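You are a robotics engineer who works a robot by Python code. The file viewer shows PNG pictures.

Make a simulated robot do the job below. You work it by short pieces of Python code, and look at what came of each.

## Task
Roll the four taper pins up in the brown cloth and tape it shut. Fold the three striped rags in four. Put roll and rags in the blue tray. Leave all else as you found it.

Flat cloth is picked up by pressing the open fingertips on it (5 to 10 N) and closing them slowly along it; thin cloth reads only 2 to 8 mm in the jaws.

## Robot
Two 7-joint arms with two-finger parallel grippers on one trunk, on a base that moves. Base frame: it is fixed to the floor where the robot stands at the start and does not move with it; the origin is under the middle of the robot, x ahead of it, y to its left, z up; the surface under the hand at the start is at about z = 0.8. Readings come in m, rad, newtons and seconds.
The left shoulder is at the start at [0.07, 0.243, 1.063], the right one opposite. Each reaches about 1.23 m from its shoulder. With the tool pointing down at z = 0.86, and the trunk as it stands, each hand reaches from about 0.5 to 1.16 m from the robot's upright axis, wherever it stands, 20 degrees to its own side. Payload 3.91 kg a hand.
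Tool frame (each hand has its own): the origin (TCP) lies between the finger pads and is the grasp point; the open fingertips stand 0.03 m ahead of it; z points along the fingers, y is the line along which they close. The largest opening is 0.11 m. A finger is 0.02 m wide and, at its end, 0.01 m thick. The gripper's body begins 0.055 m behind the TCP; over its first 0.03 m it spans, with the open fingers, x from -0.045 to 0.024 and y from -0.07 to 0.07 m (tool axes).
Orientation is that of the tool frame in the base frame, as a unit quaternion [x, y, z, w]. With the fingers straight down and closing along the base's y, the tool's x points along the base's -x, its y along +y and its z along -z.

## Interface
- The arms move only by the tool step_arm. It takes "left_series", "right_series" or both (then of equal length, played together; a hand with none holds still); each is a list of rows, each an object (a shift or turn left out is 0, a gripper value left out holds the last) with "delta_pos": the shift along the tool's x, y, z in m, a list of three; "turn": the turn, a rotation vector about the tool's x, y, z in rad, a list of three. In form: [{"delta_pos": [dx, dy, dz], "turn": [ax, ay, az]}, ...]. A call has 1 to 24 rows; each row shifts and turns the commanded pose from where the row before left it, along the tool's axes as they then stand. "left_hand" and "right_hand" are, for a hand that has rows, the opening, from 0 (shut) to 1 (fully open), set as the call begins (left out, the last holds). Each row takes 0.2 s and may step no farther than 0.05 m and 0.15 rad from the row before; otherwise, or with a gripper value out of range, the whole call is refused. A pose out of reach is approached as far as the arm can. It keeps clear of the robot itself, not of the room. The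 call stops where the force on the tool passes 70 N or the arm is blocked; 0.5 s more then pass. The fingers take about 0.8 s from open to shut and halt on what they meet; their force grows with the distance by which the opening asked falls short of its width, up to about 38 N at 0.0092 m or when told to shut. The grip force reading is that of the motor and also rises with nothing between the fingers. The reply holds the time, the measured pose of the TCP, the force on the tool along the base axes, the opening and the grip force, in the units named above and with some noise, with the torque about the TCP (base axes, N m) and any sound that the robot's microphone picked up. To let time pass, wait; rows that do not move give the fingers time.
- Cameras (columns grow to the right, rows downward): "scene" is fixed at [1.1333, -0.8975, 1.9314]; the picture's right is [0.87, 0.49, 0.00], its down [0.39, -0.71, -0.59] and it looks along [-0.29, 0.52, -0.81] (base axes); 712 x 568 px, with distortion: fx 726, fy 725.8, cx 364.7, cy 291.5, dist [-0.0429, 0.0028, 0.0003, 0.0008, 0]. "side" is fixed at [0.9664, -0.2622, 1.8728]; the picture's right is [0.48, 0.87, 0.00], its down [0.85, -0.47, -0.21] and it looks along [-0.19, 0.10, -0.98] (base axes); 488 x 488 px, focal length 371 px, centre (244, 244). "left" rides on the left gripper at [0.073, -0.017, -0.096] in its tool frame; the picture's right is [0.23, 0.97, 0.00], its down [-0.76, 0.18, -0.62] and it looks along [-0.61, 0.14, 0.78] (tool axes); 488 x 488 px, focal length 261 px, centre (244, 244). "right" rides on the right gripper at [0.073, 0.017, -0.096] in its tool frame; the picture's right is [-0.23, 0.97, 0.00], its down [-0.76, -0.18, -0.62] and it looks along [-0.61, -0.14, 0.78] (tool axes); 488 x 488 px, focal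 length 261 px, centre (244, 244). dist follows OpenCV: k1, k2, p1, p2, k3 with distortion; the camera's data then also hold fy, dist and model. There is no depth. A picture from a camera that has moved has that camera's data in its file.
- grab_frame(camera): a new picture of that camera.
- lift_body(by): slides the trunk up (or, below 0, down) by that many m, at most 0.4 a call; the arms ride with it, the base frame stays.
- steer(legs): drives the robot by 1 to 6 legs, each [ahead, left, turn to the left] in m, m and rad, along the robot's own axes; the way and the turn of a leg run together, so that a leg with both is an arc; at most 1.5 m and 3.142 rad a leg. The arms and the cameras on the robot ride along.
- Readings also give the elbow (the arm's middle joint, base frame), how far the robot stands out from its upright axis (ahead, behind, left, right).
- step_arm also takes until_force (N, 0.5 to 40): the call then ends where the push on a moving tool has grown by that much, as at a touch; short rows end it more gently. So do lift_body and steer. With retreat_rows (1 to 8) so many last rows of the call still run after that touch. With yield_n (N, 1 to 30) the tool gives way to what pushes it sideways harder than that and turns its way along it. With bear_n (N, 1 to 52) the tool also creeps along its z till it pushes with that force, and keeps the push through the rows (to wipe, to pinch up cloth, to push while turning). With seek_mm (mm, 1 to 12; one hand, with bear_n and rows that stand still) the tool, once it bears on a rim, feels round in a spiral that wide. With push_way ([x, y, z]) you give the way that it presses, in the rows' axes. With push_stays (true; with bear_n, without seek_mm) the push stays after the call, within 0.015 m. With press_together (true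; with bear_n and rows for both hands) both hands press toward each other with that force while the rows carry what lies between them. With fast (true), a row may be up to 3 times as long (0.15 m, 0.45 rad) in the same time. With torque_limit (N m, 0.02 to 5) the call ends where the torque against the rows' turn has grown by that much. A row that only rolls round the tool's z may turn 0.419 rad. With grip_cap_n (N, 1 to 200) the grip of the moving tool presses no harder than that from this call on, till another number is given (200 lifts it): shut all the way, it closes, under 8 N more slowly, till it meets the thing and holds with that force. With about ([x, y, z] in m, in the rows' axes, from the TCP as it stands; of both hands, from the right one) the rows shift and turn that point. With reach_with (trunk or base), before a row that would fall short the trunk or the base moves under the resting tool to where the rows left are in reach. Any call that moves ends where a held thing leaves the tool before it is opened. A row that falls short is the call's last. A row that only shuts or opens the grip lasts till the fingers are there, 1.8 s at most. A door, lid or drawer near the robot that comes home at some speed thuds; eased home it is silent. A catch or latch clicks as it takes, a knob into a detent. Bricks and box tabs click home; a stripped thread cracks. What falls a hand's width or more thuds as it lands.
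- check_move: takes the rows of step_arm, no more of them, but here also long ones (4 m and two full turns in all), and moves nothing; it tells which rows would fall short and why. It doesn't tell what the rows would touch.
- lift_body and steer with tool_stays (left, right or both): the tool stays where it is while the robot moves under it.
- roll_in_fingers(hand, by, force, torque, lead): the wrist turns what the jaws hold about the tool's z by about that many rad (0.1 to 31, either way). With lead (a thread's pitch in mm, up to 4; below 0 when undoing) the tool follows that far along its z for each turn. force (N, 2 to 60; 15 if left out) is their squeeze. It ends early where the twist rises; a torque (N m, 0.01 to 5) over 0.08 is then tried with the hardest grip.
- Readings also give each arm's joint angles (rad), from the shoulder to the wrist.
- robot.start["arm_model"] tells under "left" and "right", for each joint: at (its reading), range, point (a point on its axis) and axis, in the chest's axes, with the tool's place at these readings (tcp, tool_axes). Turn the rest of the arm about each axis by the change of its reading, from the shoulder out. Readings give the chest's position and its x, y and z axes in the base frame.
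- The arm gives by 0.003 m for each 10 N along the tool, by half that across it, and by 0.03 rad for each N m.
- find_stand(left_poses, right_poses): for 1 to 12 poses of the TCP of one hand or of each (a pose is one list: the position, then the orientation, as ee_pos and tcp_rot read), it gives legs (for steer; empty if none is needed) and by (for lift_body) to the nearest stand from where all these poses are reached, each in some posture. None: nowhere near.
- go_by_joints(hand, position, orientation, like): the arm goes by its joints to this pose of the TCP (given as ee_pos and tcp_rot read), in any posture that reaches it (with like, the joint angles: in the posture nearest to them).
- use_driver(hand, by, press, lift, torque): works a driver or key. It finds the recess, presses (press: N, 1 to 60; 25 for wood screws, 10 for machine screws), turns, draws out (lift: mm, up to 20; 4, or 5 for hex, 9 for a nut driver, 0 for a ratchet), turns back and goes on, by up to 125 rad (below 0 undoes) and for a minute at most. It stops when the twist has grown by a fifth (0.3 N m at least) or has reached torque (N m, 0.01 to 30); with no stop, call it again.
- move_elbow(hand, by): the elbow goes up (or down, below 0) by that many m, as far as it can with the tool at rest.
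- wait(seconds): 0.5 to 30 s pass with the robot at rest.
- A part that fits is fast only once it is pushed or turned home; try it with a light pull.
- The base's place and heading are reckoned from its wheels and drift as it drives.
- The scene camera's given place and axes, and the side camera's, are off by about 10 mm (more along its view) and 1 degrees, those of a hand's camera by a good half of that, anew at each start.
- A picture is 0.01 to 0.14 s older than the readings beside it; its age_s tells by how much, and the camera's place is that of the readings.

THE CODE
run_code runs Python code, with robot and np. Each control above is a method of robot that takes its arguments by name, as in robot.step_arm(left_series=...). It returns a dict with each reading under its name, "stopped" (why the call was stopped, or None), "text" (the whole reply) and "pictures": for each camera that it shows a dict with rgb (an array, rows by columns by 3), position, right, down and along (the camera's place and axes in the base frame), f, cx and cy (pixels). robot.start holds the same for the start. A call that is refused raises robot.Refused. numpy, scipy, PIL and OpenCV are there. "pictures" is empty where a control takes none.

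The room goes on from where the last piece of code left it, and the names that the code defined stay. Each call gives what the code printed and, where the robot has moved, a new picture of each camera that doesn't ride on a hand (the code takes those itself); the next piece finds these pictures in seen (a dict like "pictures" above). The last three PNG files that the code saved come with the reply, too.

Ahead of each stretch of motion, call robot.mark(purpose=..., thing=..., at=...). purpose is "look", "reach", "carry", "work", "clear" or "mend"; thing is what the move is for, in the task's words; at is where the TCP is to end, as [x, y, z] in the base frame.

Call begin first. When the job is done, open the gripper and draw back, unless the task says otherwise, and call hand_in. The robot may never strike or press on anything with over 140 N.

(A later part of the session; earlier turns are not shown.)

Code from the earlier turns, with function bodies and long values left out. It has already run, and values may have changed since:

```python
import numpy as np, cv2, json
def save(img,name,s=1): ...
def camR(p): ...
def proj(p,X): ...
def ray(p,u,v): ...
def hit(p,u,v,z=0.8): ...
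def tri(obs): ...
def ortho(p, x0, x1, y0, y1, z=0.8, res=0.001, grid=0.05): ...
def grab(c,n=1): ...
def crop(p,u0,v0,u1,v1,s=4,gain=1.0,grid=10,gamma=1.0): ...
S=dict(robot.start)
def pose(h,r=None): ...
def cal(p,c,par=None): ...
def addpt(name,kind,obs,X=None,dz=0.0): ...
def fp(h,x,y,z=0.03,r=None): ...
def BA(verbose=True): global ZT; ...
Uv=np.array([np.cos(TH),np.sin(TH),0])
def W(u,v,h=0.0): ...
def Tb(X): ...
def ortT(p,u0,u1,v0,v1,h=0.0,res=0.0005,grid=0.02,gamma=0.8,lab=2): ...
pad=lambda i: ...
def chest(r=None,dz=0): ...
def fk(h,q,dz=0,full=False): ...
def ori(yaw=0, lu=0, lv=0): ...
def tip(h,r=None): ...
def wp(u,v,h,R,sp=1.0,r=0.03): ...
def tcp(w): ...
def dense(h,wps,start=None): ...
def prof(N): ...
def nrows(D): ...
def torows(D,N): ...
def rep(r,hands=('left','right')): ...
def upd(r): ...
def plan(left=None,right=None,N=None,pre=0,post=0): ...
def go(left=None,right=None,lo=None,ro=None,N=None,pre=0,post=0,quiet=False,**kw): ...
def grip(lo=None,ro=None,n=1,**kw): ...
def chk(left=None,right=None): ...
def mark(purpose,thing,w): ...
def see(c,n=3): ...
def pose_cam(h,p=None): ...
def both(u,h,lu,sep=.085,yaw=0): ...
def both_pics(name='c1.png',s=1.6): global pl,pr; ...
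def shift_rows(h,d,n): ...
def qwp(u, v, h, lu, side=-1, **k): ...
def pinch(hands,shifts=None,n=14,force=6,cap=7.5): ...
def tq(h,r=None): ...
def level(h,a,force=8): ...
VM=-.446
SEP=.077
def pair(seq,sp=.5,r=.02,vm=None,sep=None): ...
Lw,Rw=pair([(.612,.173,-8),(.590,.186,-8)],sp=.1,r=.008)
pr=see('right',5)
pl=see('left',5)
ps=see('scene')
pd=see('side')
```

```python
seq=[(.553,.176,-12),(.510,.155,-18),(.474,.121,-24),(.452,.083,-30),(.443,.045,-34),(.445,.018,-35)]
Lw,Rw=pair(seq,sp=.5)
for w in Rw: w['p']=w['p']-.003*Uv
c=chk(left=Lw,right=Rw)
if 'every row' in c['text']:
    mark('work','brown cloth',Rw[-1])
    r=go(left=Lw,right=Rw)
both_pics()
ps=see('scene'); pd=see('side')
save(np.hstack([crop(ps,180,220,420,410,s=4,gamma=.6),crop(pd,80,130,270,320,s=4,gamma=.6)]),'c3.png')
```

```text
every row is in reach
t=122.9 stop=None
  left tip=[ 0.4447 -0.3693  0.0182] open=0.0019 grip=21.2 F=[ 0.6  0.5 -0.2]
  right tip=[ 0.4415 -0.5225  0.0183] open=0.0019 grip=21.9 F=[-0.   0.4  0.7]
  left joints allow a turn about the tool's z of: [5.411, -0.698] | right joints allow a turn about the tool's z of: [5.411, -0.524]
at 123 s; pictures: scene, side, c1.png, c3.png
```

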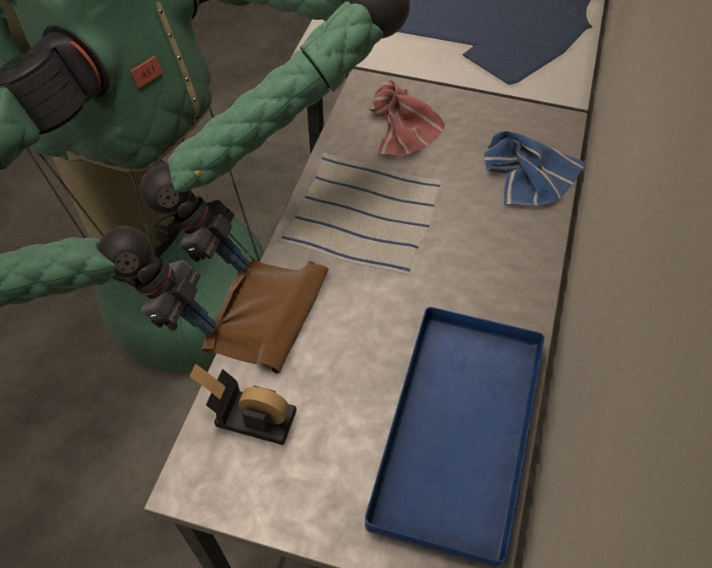

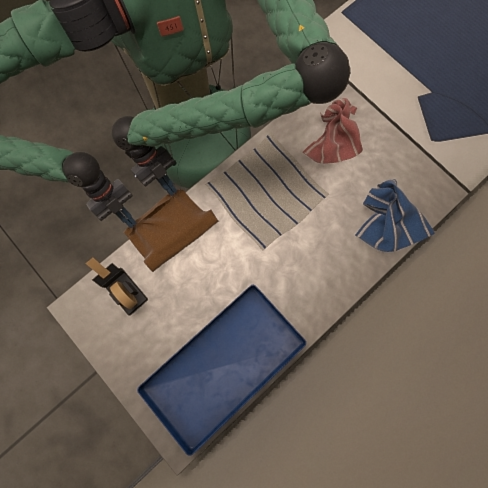

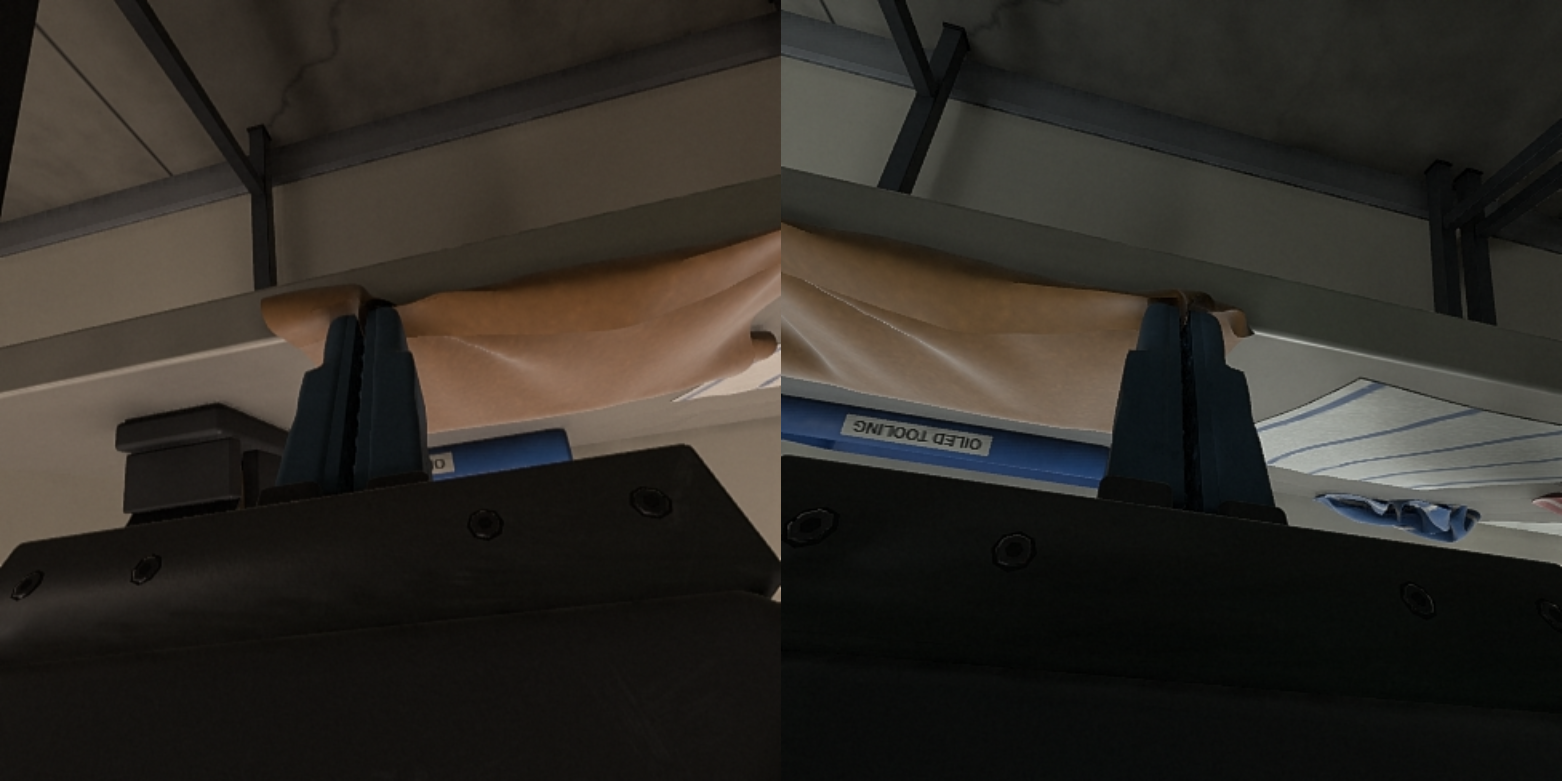

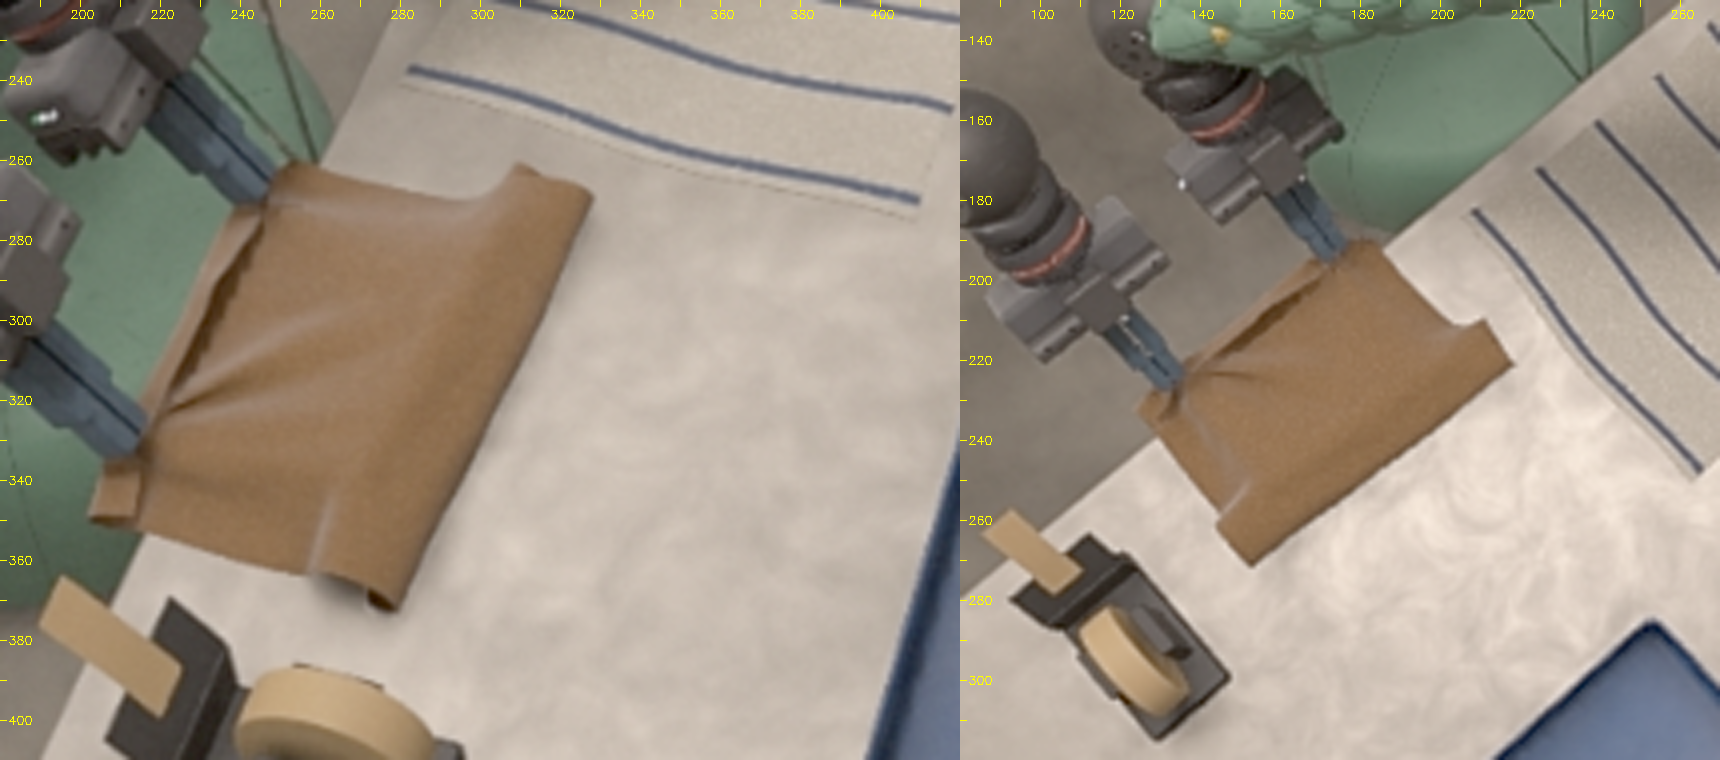

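```python
mark('clear','brown cloth',wp(.42,-.369,.05,ori(0,-35)))
grip(lo=.016,ro=.016,grip_cap_n=200)
wl=wp(.576,-.455,.075,ori(-93.4)); wr=wp(.405,-.535,.065,ori(0,-30))
a=plan(left=[wp(.425,-.369,.06,ori(-3,-33),sp=.6,r=.02),wp(.52,-.42,.10,ori(-65,-8),r=.04),wl]); n=len(a['left_series'])
b=plan(right=[wr],N=5,post=n-5)
c=robot.check_move(**a,**b); print(n,c['text'])
if 'every row' in c['text']:
    mark('reach','brown cloth',wl)
    r=upd(robot.step_arm(**a,**b,left_hand=.076/.11)); rep(r)
both_pics()
ps=see('scene'); pd=see('side')
save(np.hstack([crop(ps,180,220,420,410,s=4,gamma=.6),crop(pd,80,130,270,320,s=4,gamma=.6)]),'c3.png')
save(ortT(pl,.45,.65,-.60,-.34,h=.016,res=.00025,grid=.01,gamma=.6),'c2.png')
```

```text
t=124.1 stop=None
  left tip=[ 0.4451 -0.3685  0.0177] open=0.0159 grip=0.0 F=[ 0.1  0.6 -0.1]
  right tip=[ 0.4415 -0.5229  0.0181] open=0.0159 grip=0.1 F=[-0.9  0.2  0.3]
  left joints allow a turn about the tool's z of: [5.411, -0.698] | right joints allow a turn about the tool's z of: [5.411, -0.524]
15 every row is in reach
t=127.8 stop=None
  left tip=[ 0.5758 -0.4553  0.0761] open=0.0759 grip=0.1 F=[-0.2  0.3  0. ]
  right tip=[ 0.4053 -0.5345  0.065 ] open=0.0159 grip=0.1 F=[-0.6 -0.3  0.5]
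  left joints allow a turn about the tool's z of: [3.142, -3.142] | right joints allow a turn about the tool's z of: [5.585, -0.349]
at 128 s; pictures: scene, side, c1.png, c3.png, c2.png
```

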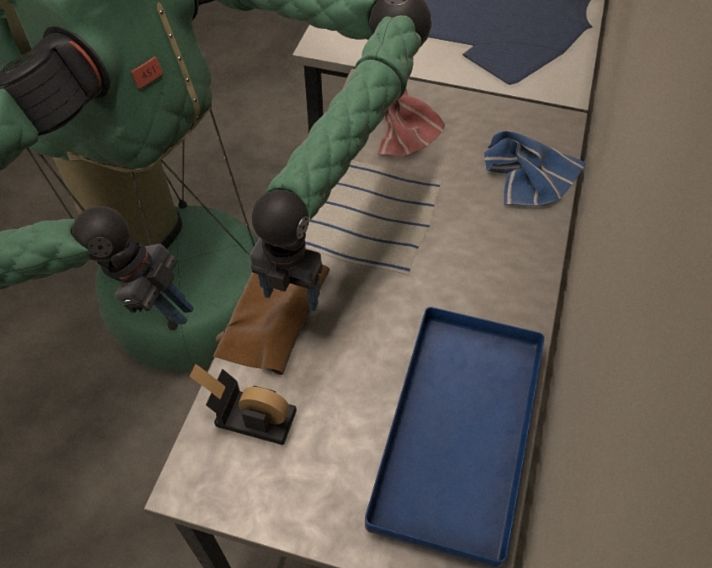

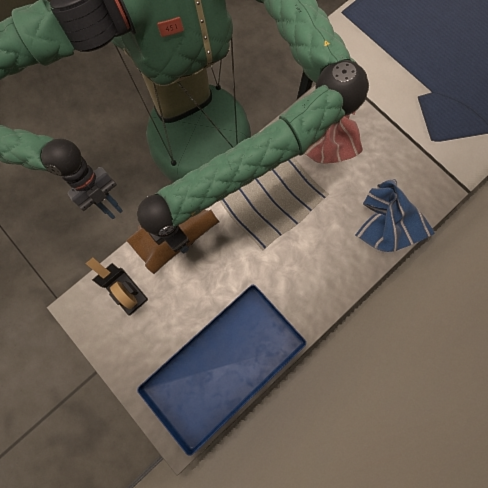

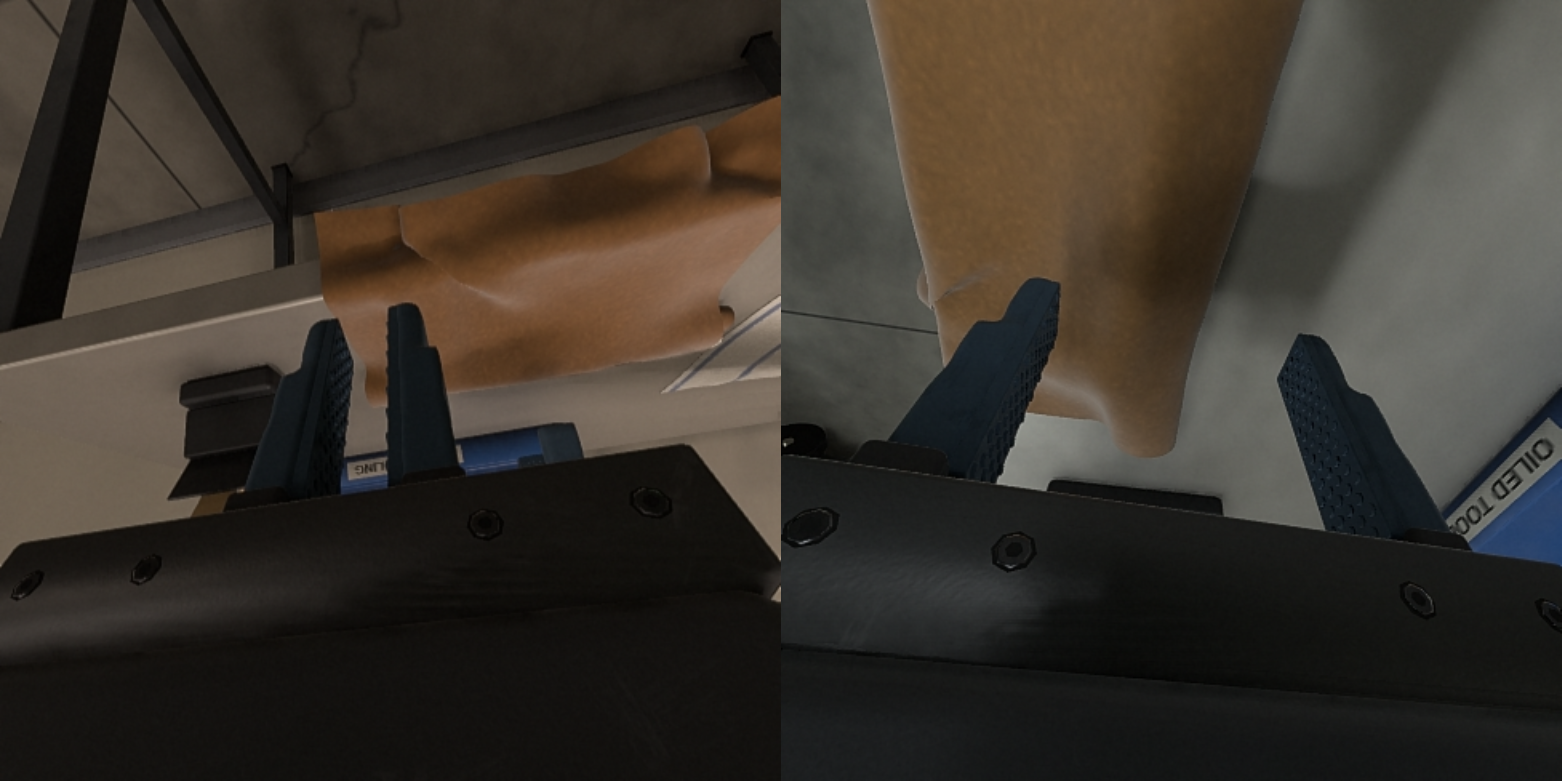

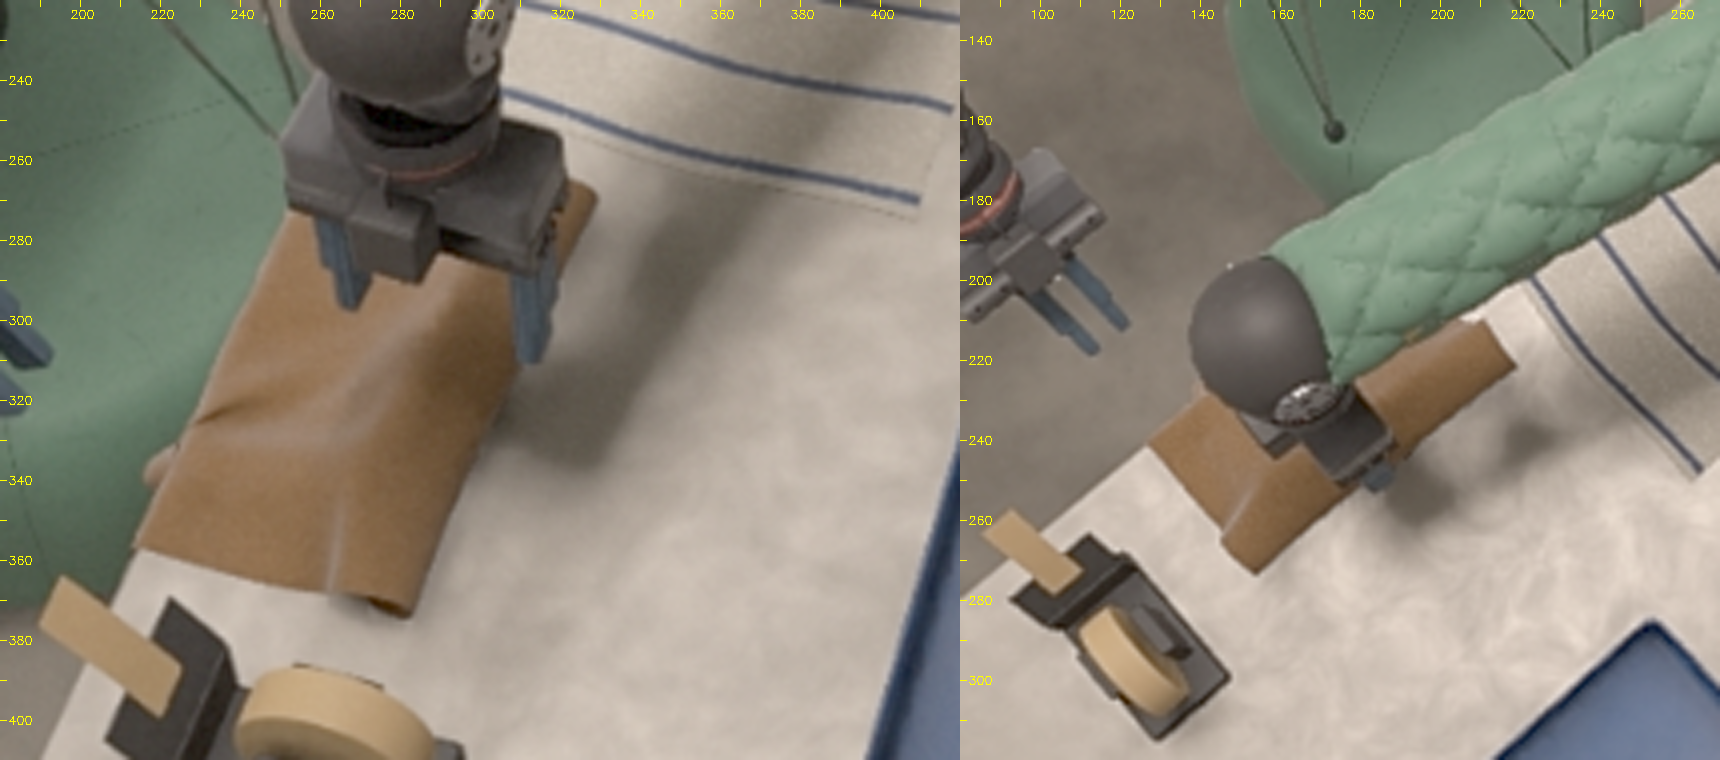

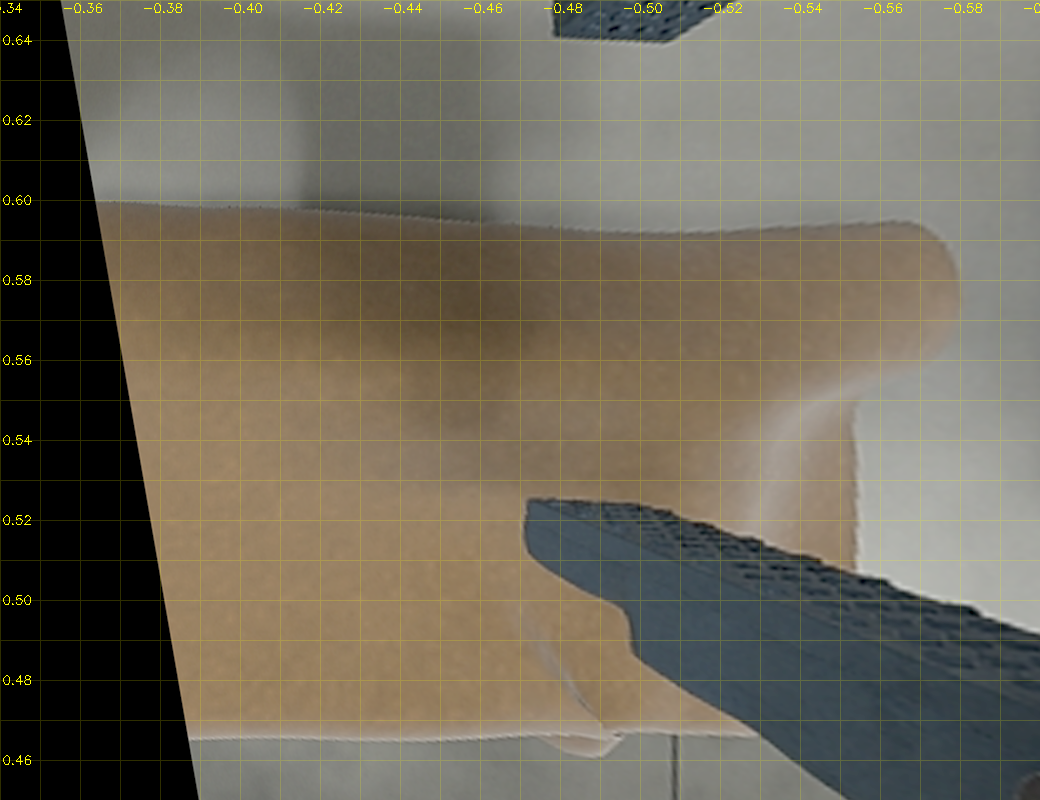

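```python
wl=wp(.564,-.455,.0072,ori(-93.4),sp=.45)
mark('reach','brown cloth',wl)
r=go(left=[wp(.564,-.455,.05,ori(-93.4),r=.01),wp(.564,-.455,.028,ori(-93.4),sp=.5)],lo=.092)
r=go(left=[wl],until_force=5)
both_pics('c2.png')
if not r['stopped']:
    grip(lo=0,grip_cap_n=12)
both_pics()
ps=see('scene'); pd=see('side')
save(np.hstack([crop(ps,180,220,420,410,s=4,gamma=.6),crop(pd,80,130,270,320,s=4,gamma=.6)]),'c3.png')
```

```text
t=128.7 stop=None
  left tip=[ 0.5643 -0.4548  0.0276] open=0.0918 grip=0.1 F=[ 0.3 -0.2  0. ]
  left joints allow a turn about the tool's z of: [3.142, -2.793]
t=129.9 stop=None
  left tip=[ 0.5644 -0.4547  0.0069] open=0.0918 grip=0.1 F=[0.2 0.4 0.1]
  left joints allow a turn about the tool's z of: [3.142, -2.793]
t=133.4 stop=None
  left tip=[ 0.5644 -0.4551  0.0072] open=0.0508 grip=11.2 F=[-0.7  1.1 -0.4]
  left joints allow a turn about the tool's z of: [3.142, -2.793]
at 134 s; pictures: scene, side, c2.png, c1.png, c3.png
```

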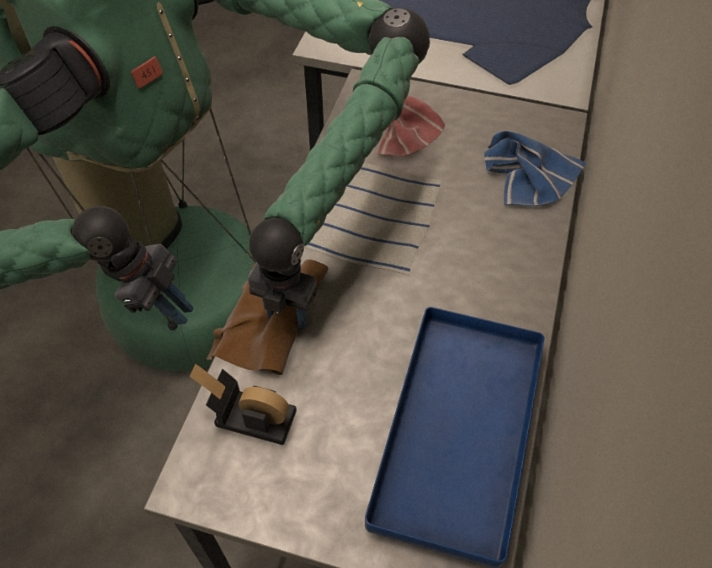

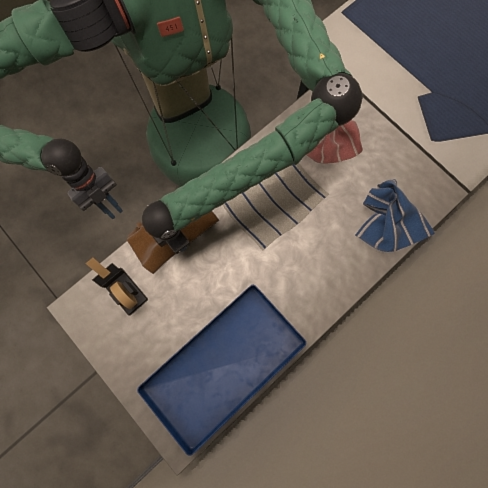

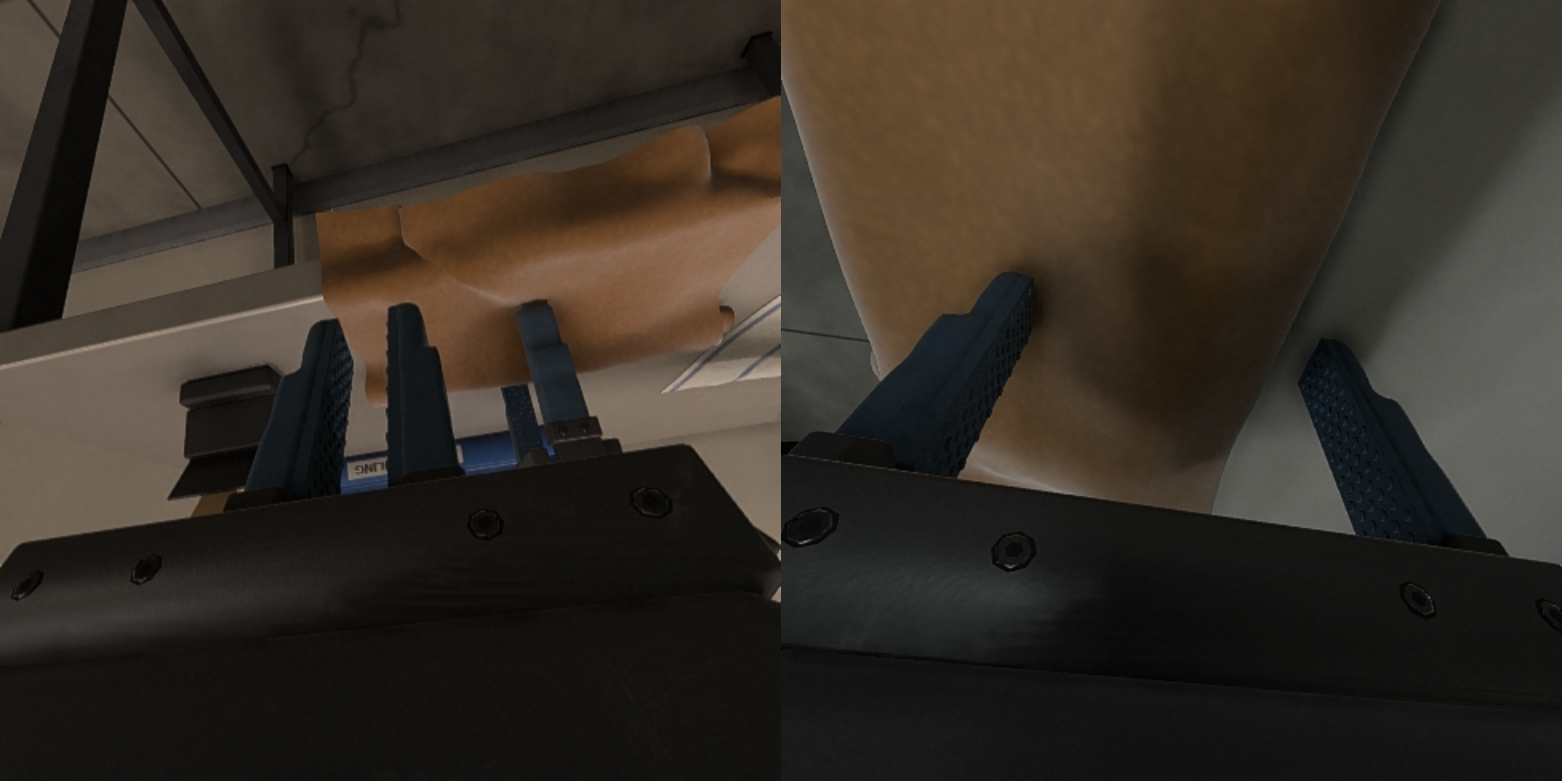

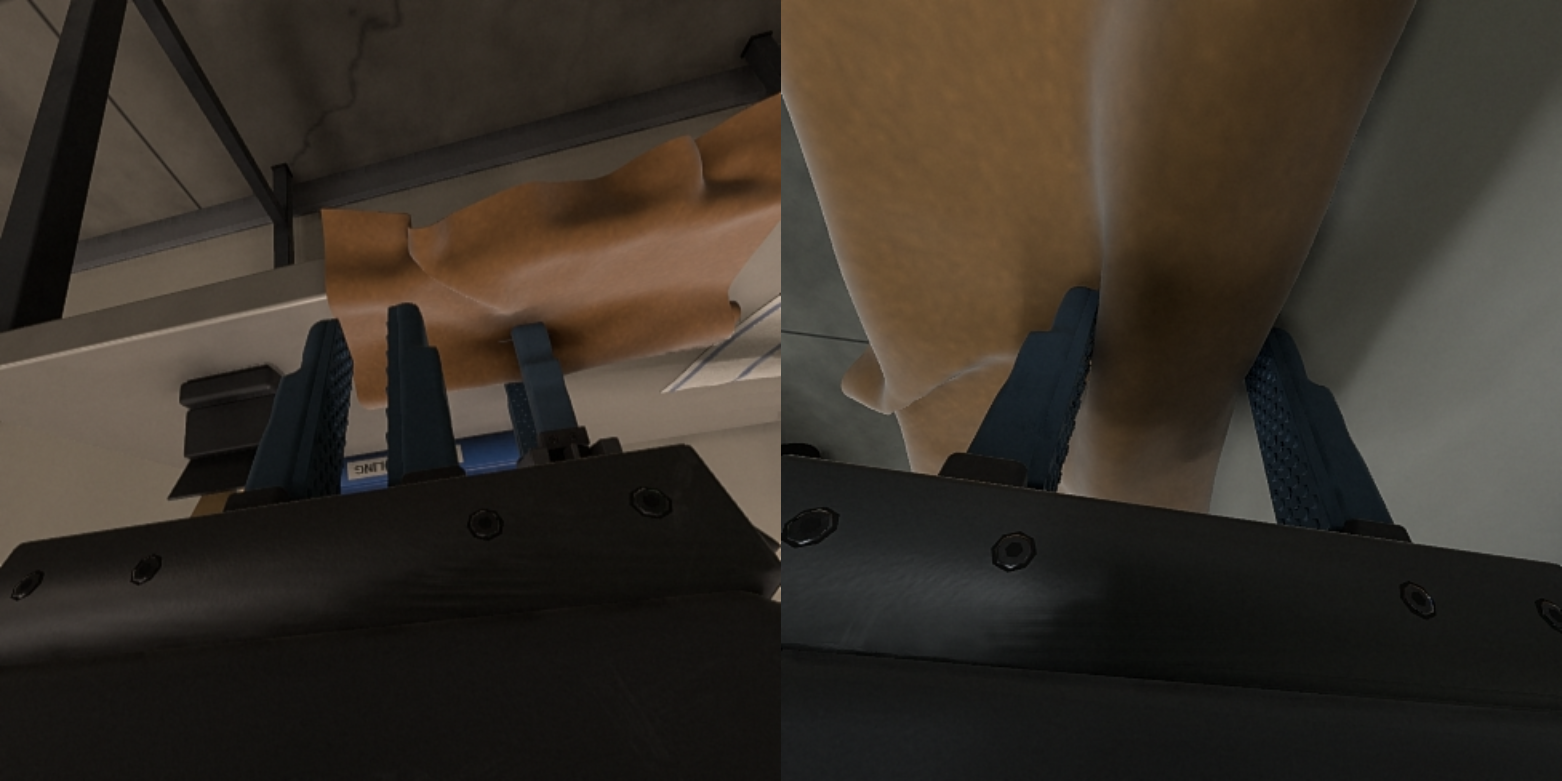

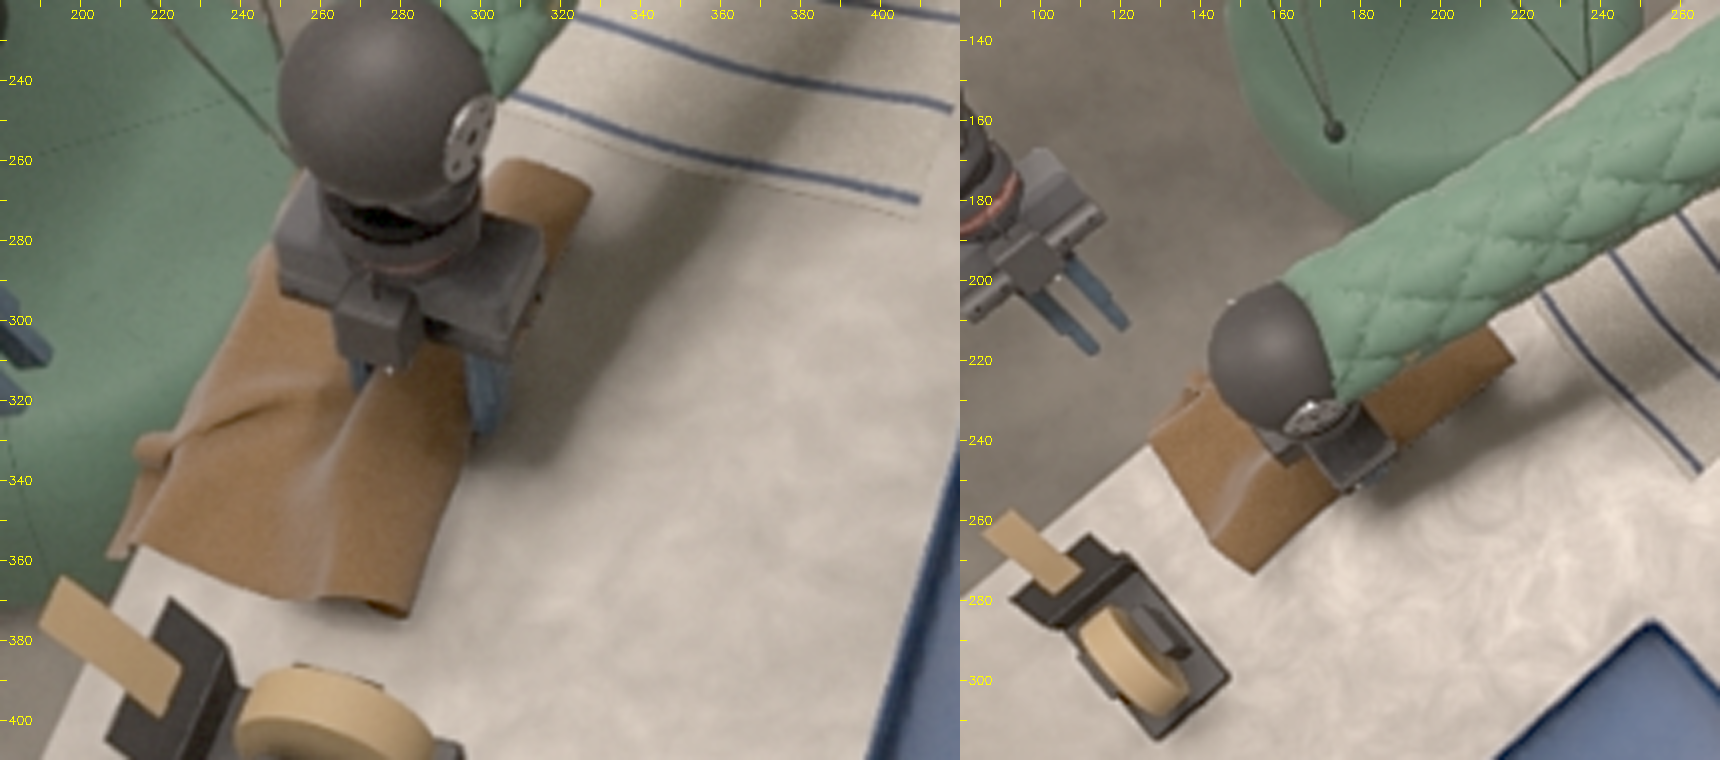

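```python
mark('work','brown cloth',wp(.69,-.455,.118,ori(-90)))
grip(lo=0,grip_cap_n=30,n=2)
r=go(left=[wp(.572,-.455,.03,ori(-93),sp=.25)])
print(S['left_ft_torque'])
both_pics()
ps=see('scene'); pd=see('side')
save(np.hstack([crop(ps,180,220,420,410,s=4,gamma=.6),crop(pd,80,130,270,320,s=4,gamma=.6)]),'c3.png')
```

```text
t=134.4 stop=None
  left tip=[ 0.5646 -0.4553  0.0073] open=0.0497 grip=27.3 F=[-0.5  1.  -0.3]
  left joints allow a turn about the tool's z of: [3.142, -2.793]
t=136.5 stop=stopped in row 4 (left hand): the held thing left the tool; the commanded pose is now the measured one
  left tip=[ 0.5724 -0.4555  0.0337] open=0.0019 grip=20.0 F=[-0.6  1.   2.2]
  left joints allow a turn about the tool's z of: [3.142, -2.793] | stopped in row 4 (left hand): the held thing left the tool; the commanded pose is now the measured one
[-0.11, -0.01, 0.02]
at 137 s; pictures: scene, side, c1.png, c3.png
```

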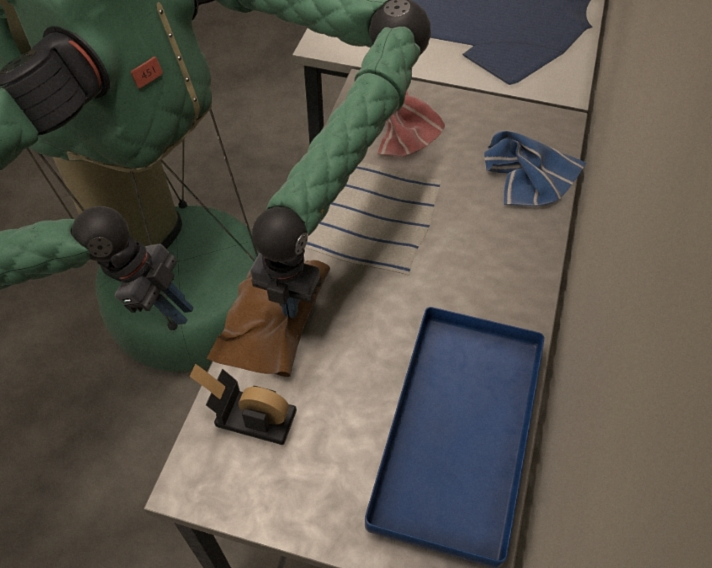

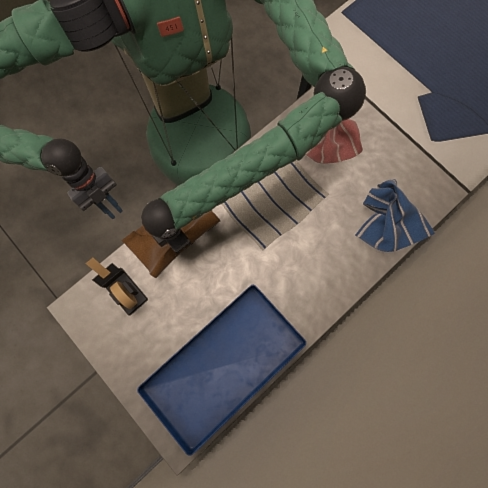

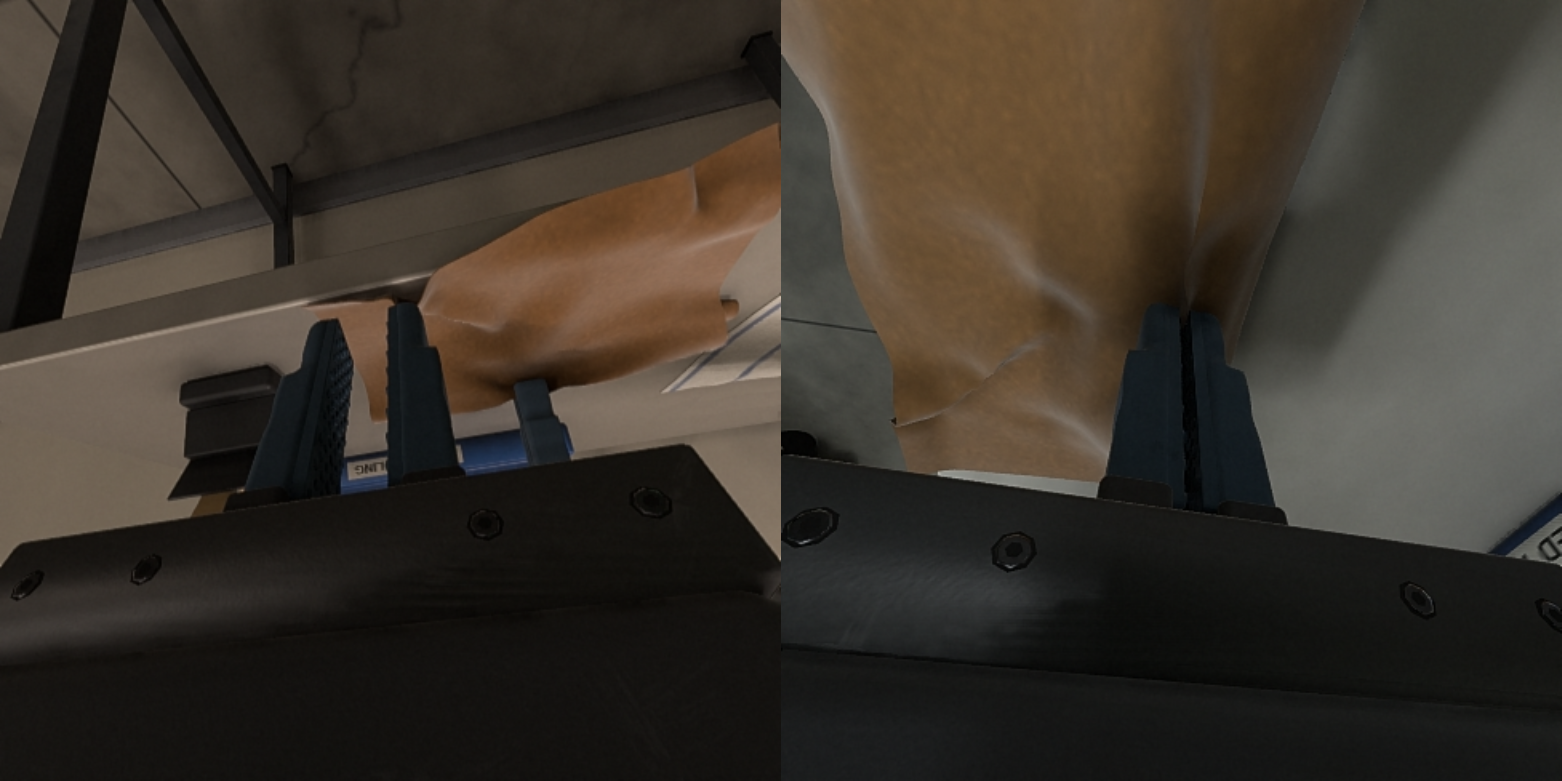

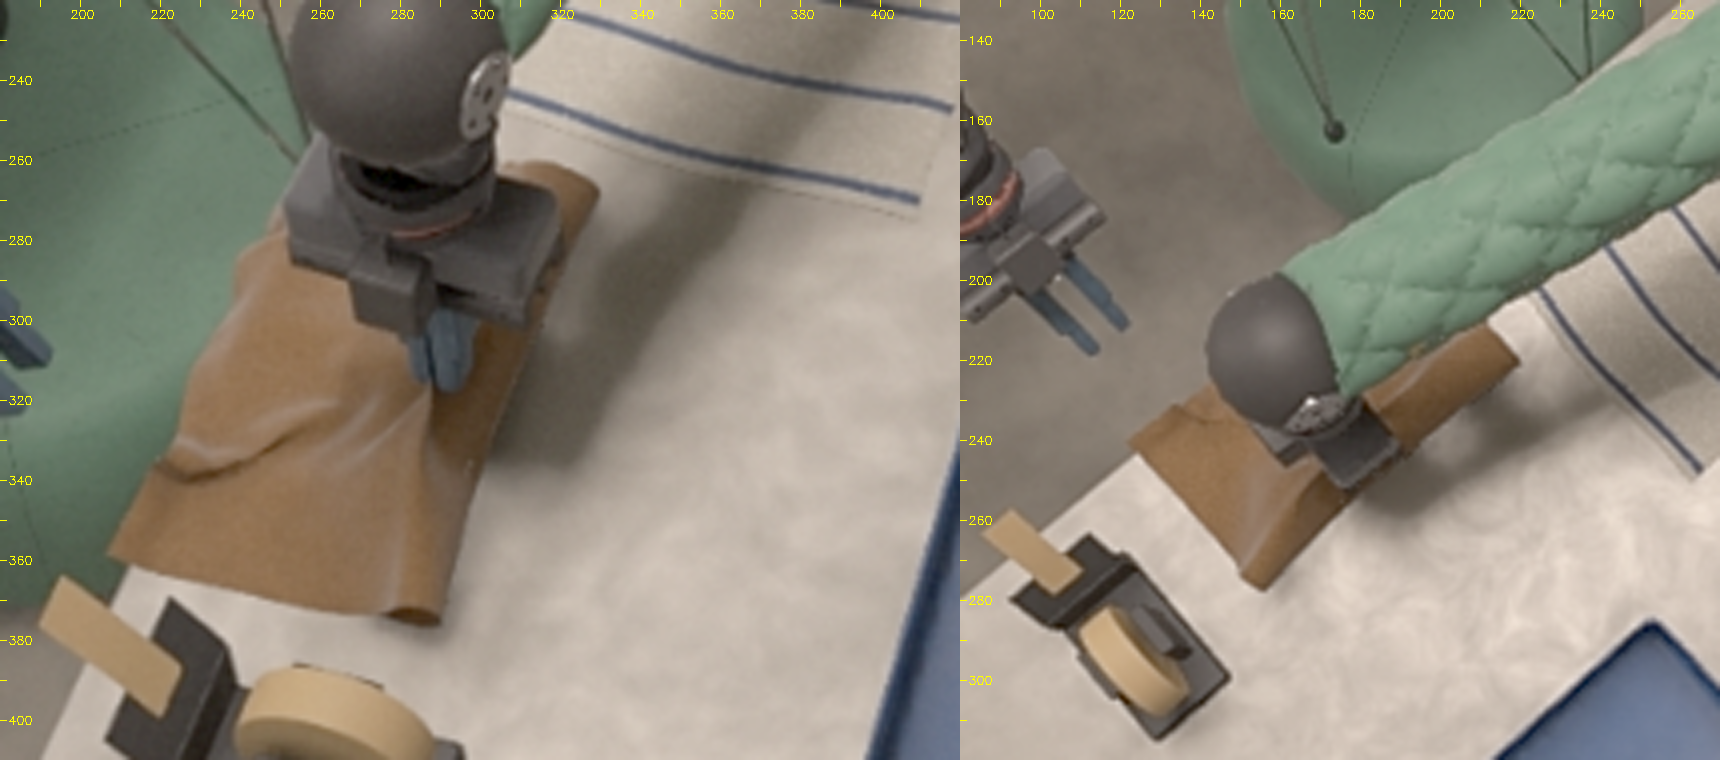

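```python
ps=see('scene',8); pd=see('side',8); pl=see('left',5); pr=see('right',5)
save(crop(ps,200,250,340,385,s=8,gamma=.7),'c1.png')
save(crop(pr,170,60,488,290,s=4.5,gamma=.6,grid=0),'c2.png')
save(crop(pl,0,0,400,320,s=3.4,gamma=.6,grid=0),'c3.png')
```

```text
at 137 s; pictures: c1.png, c2.png, c3.png
```

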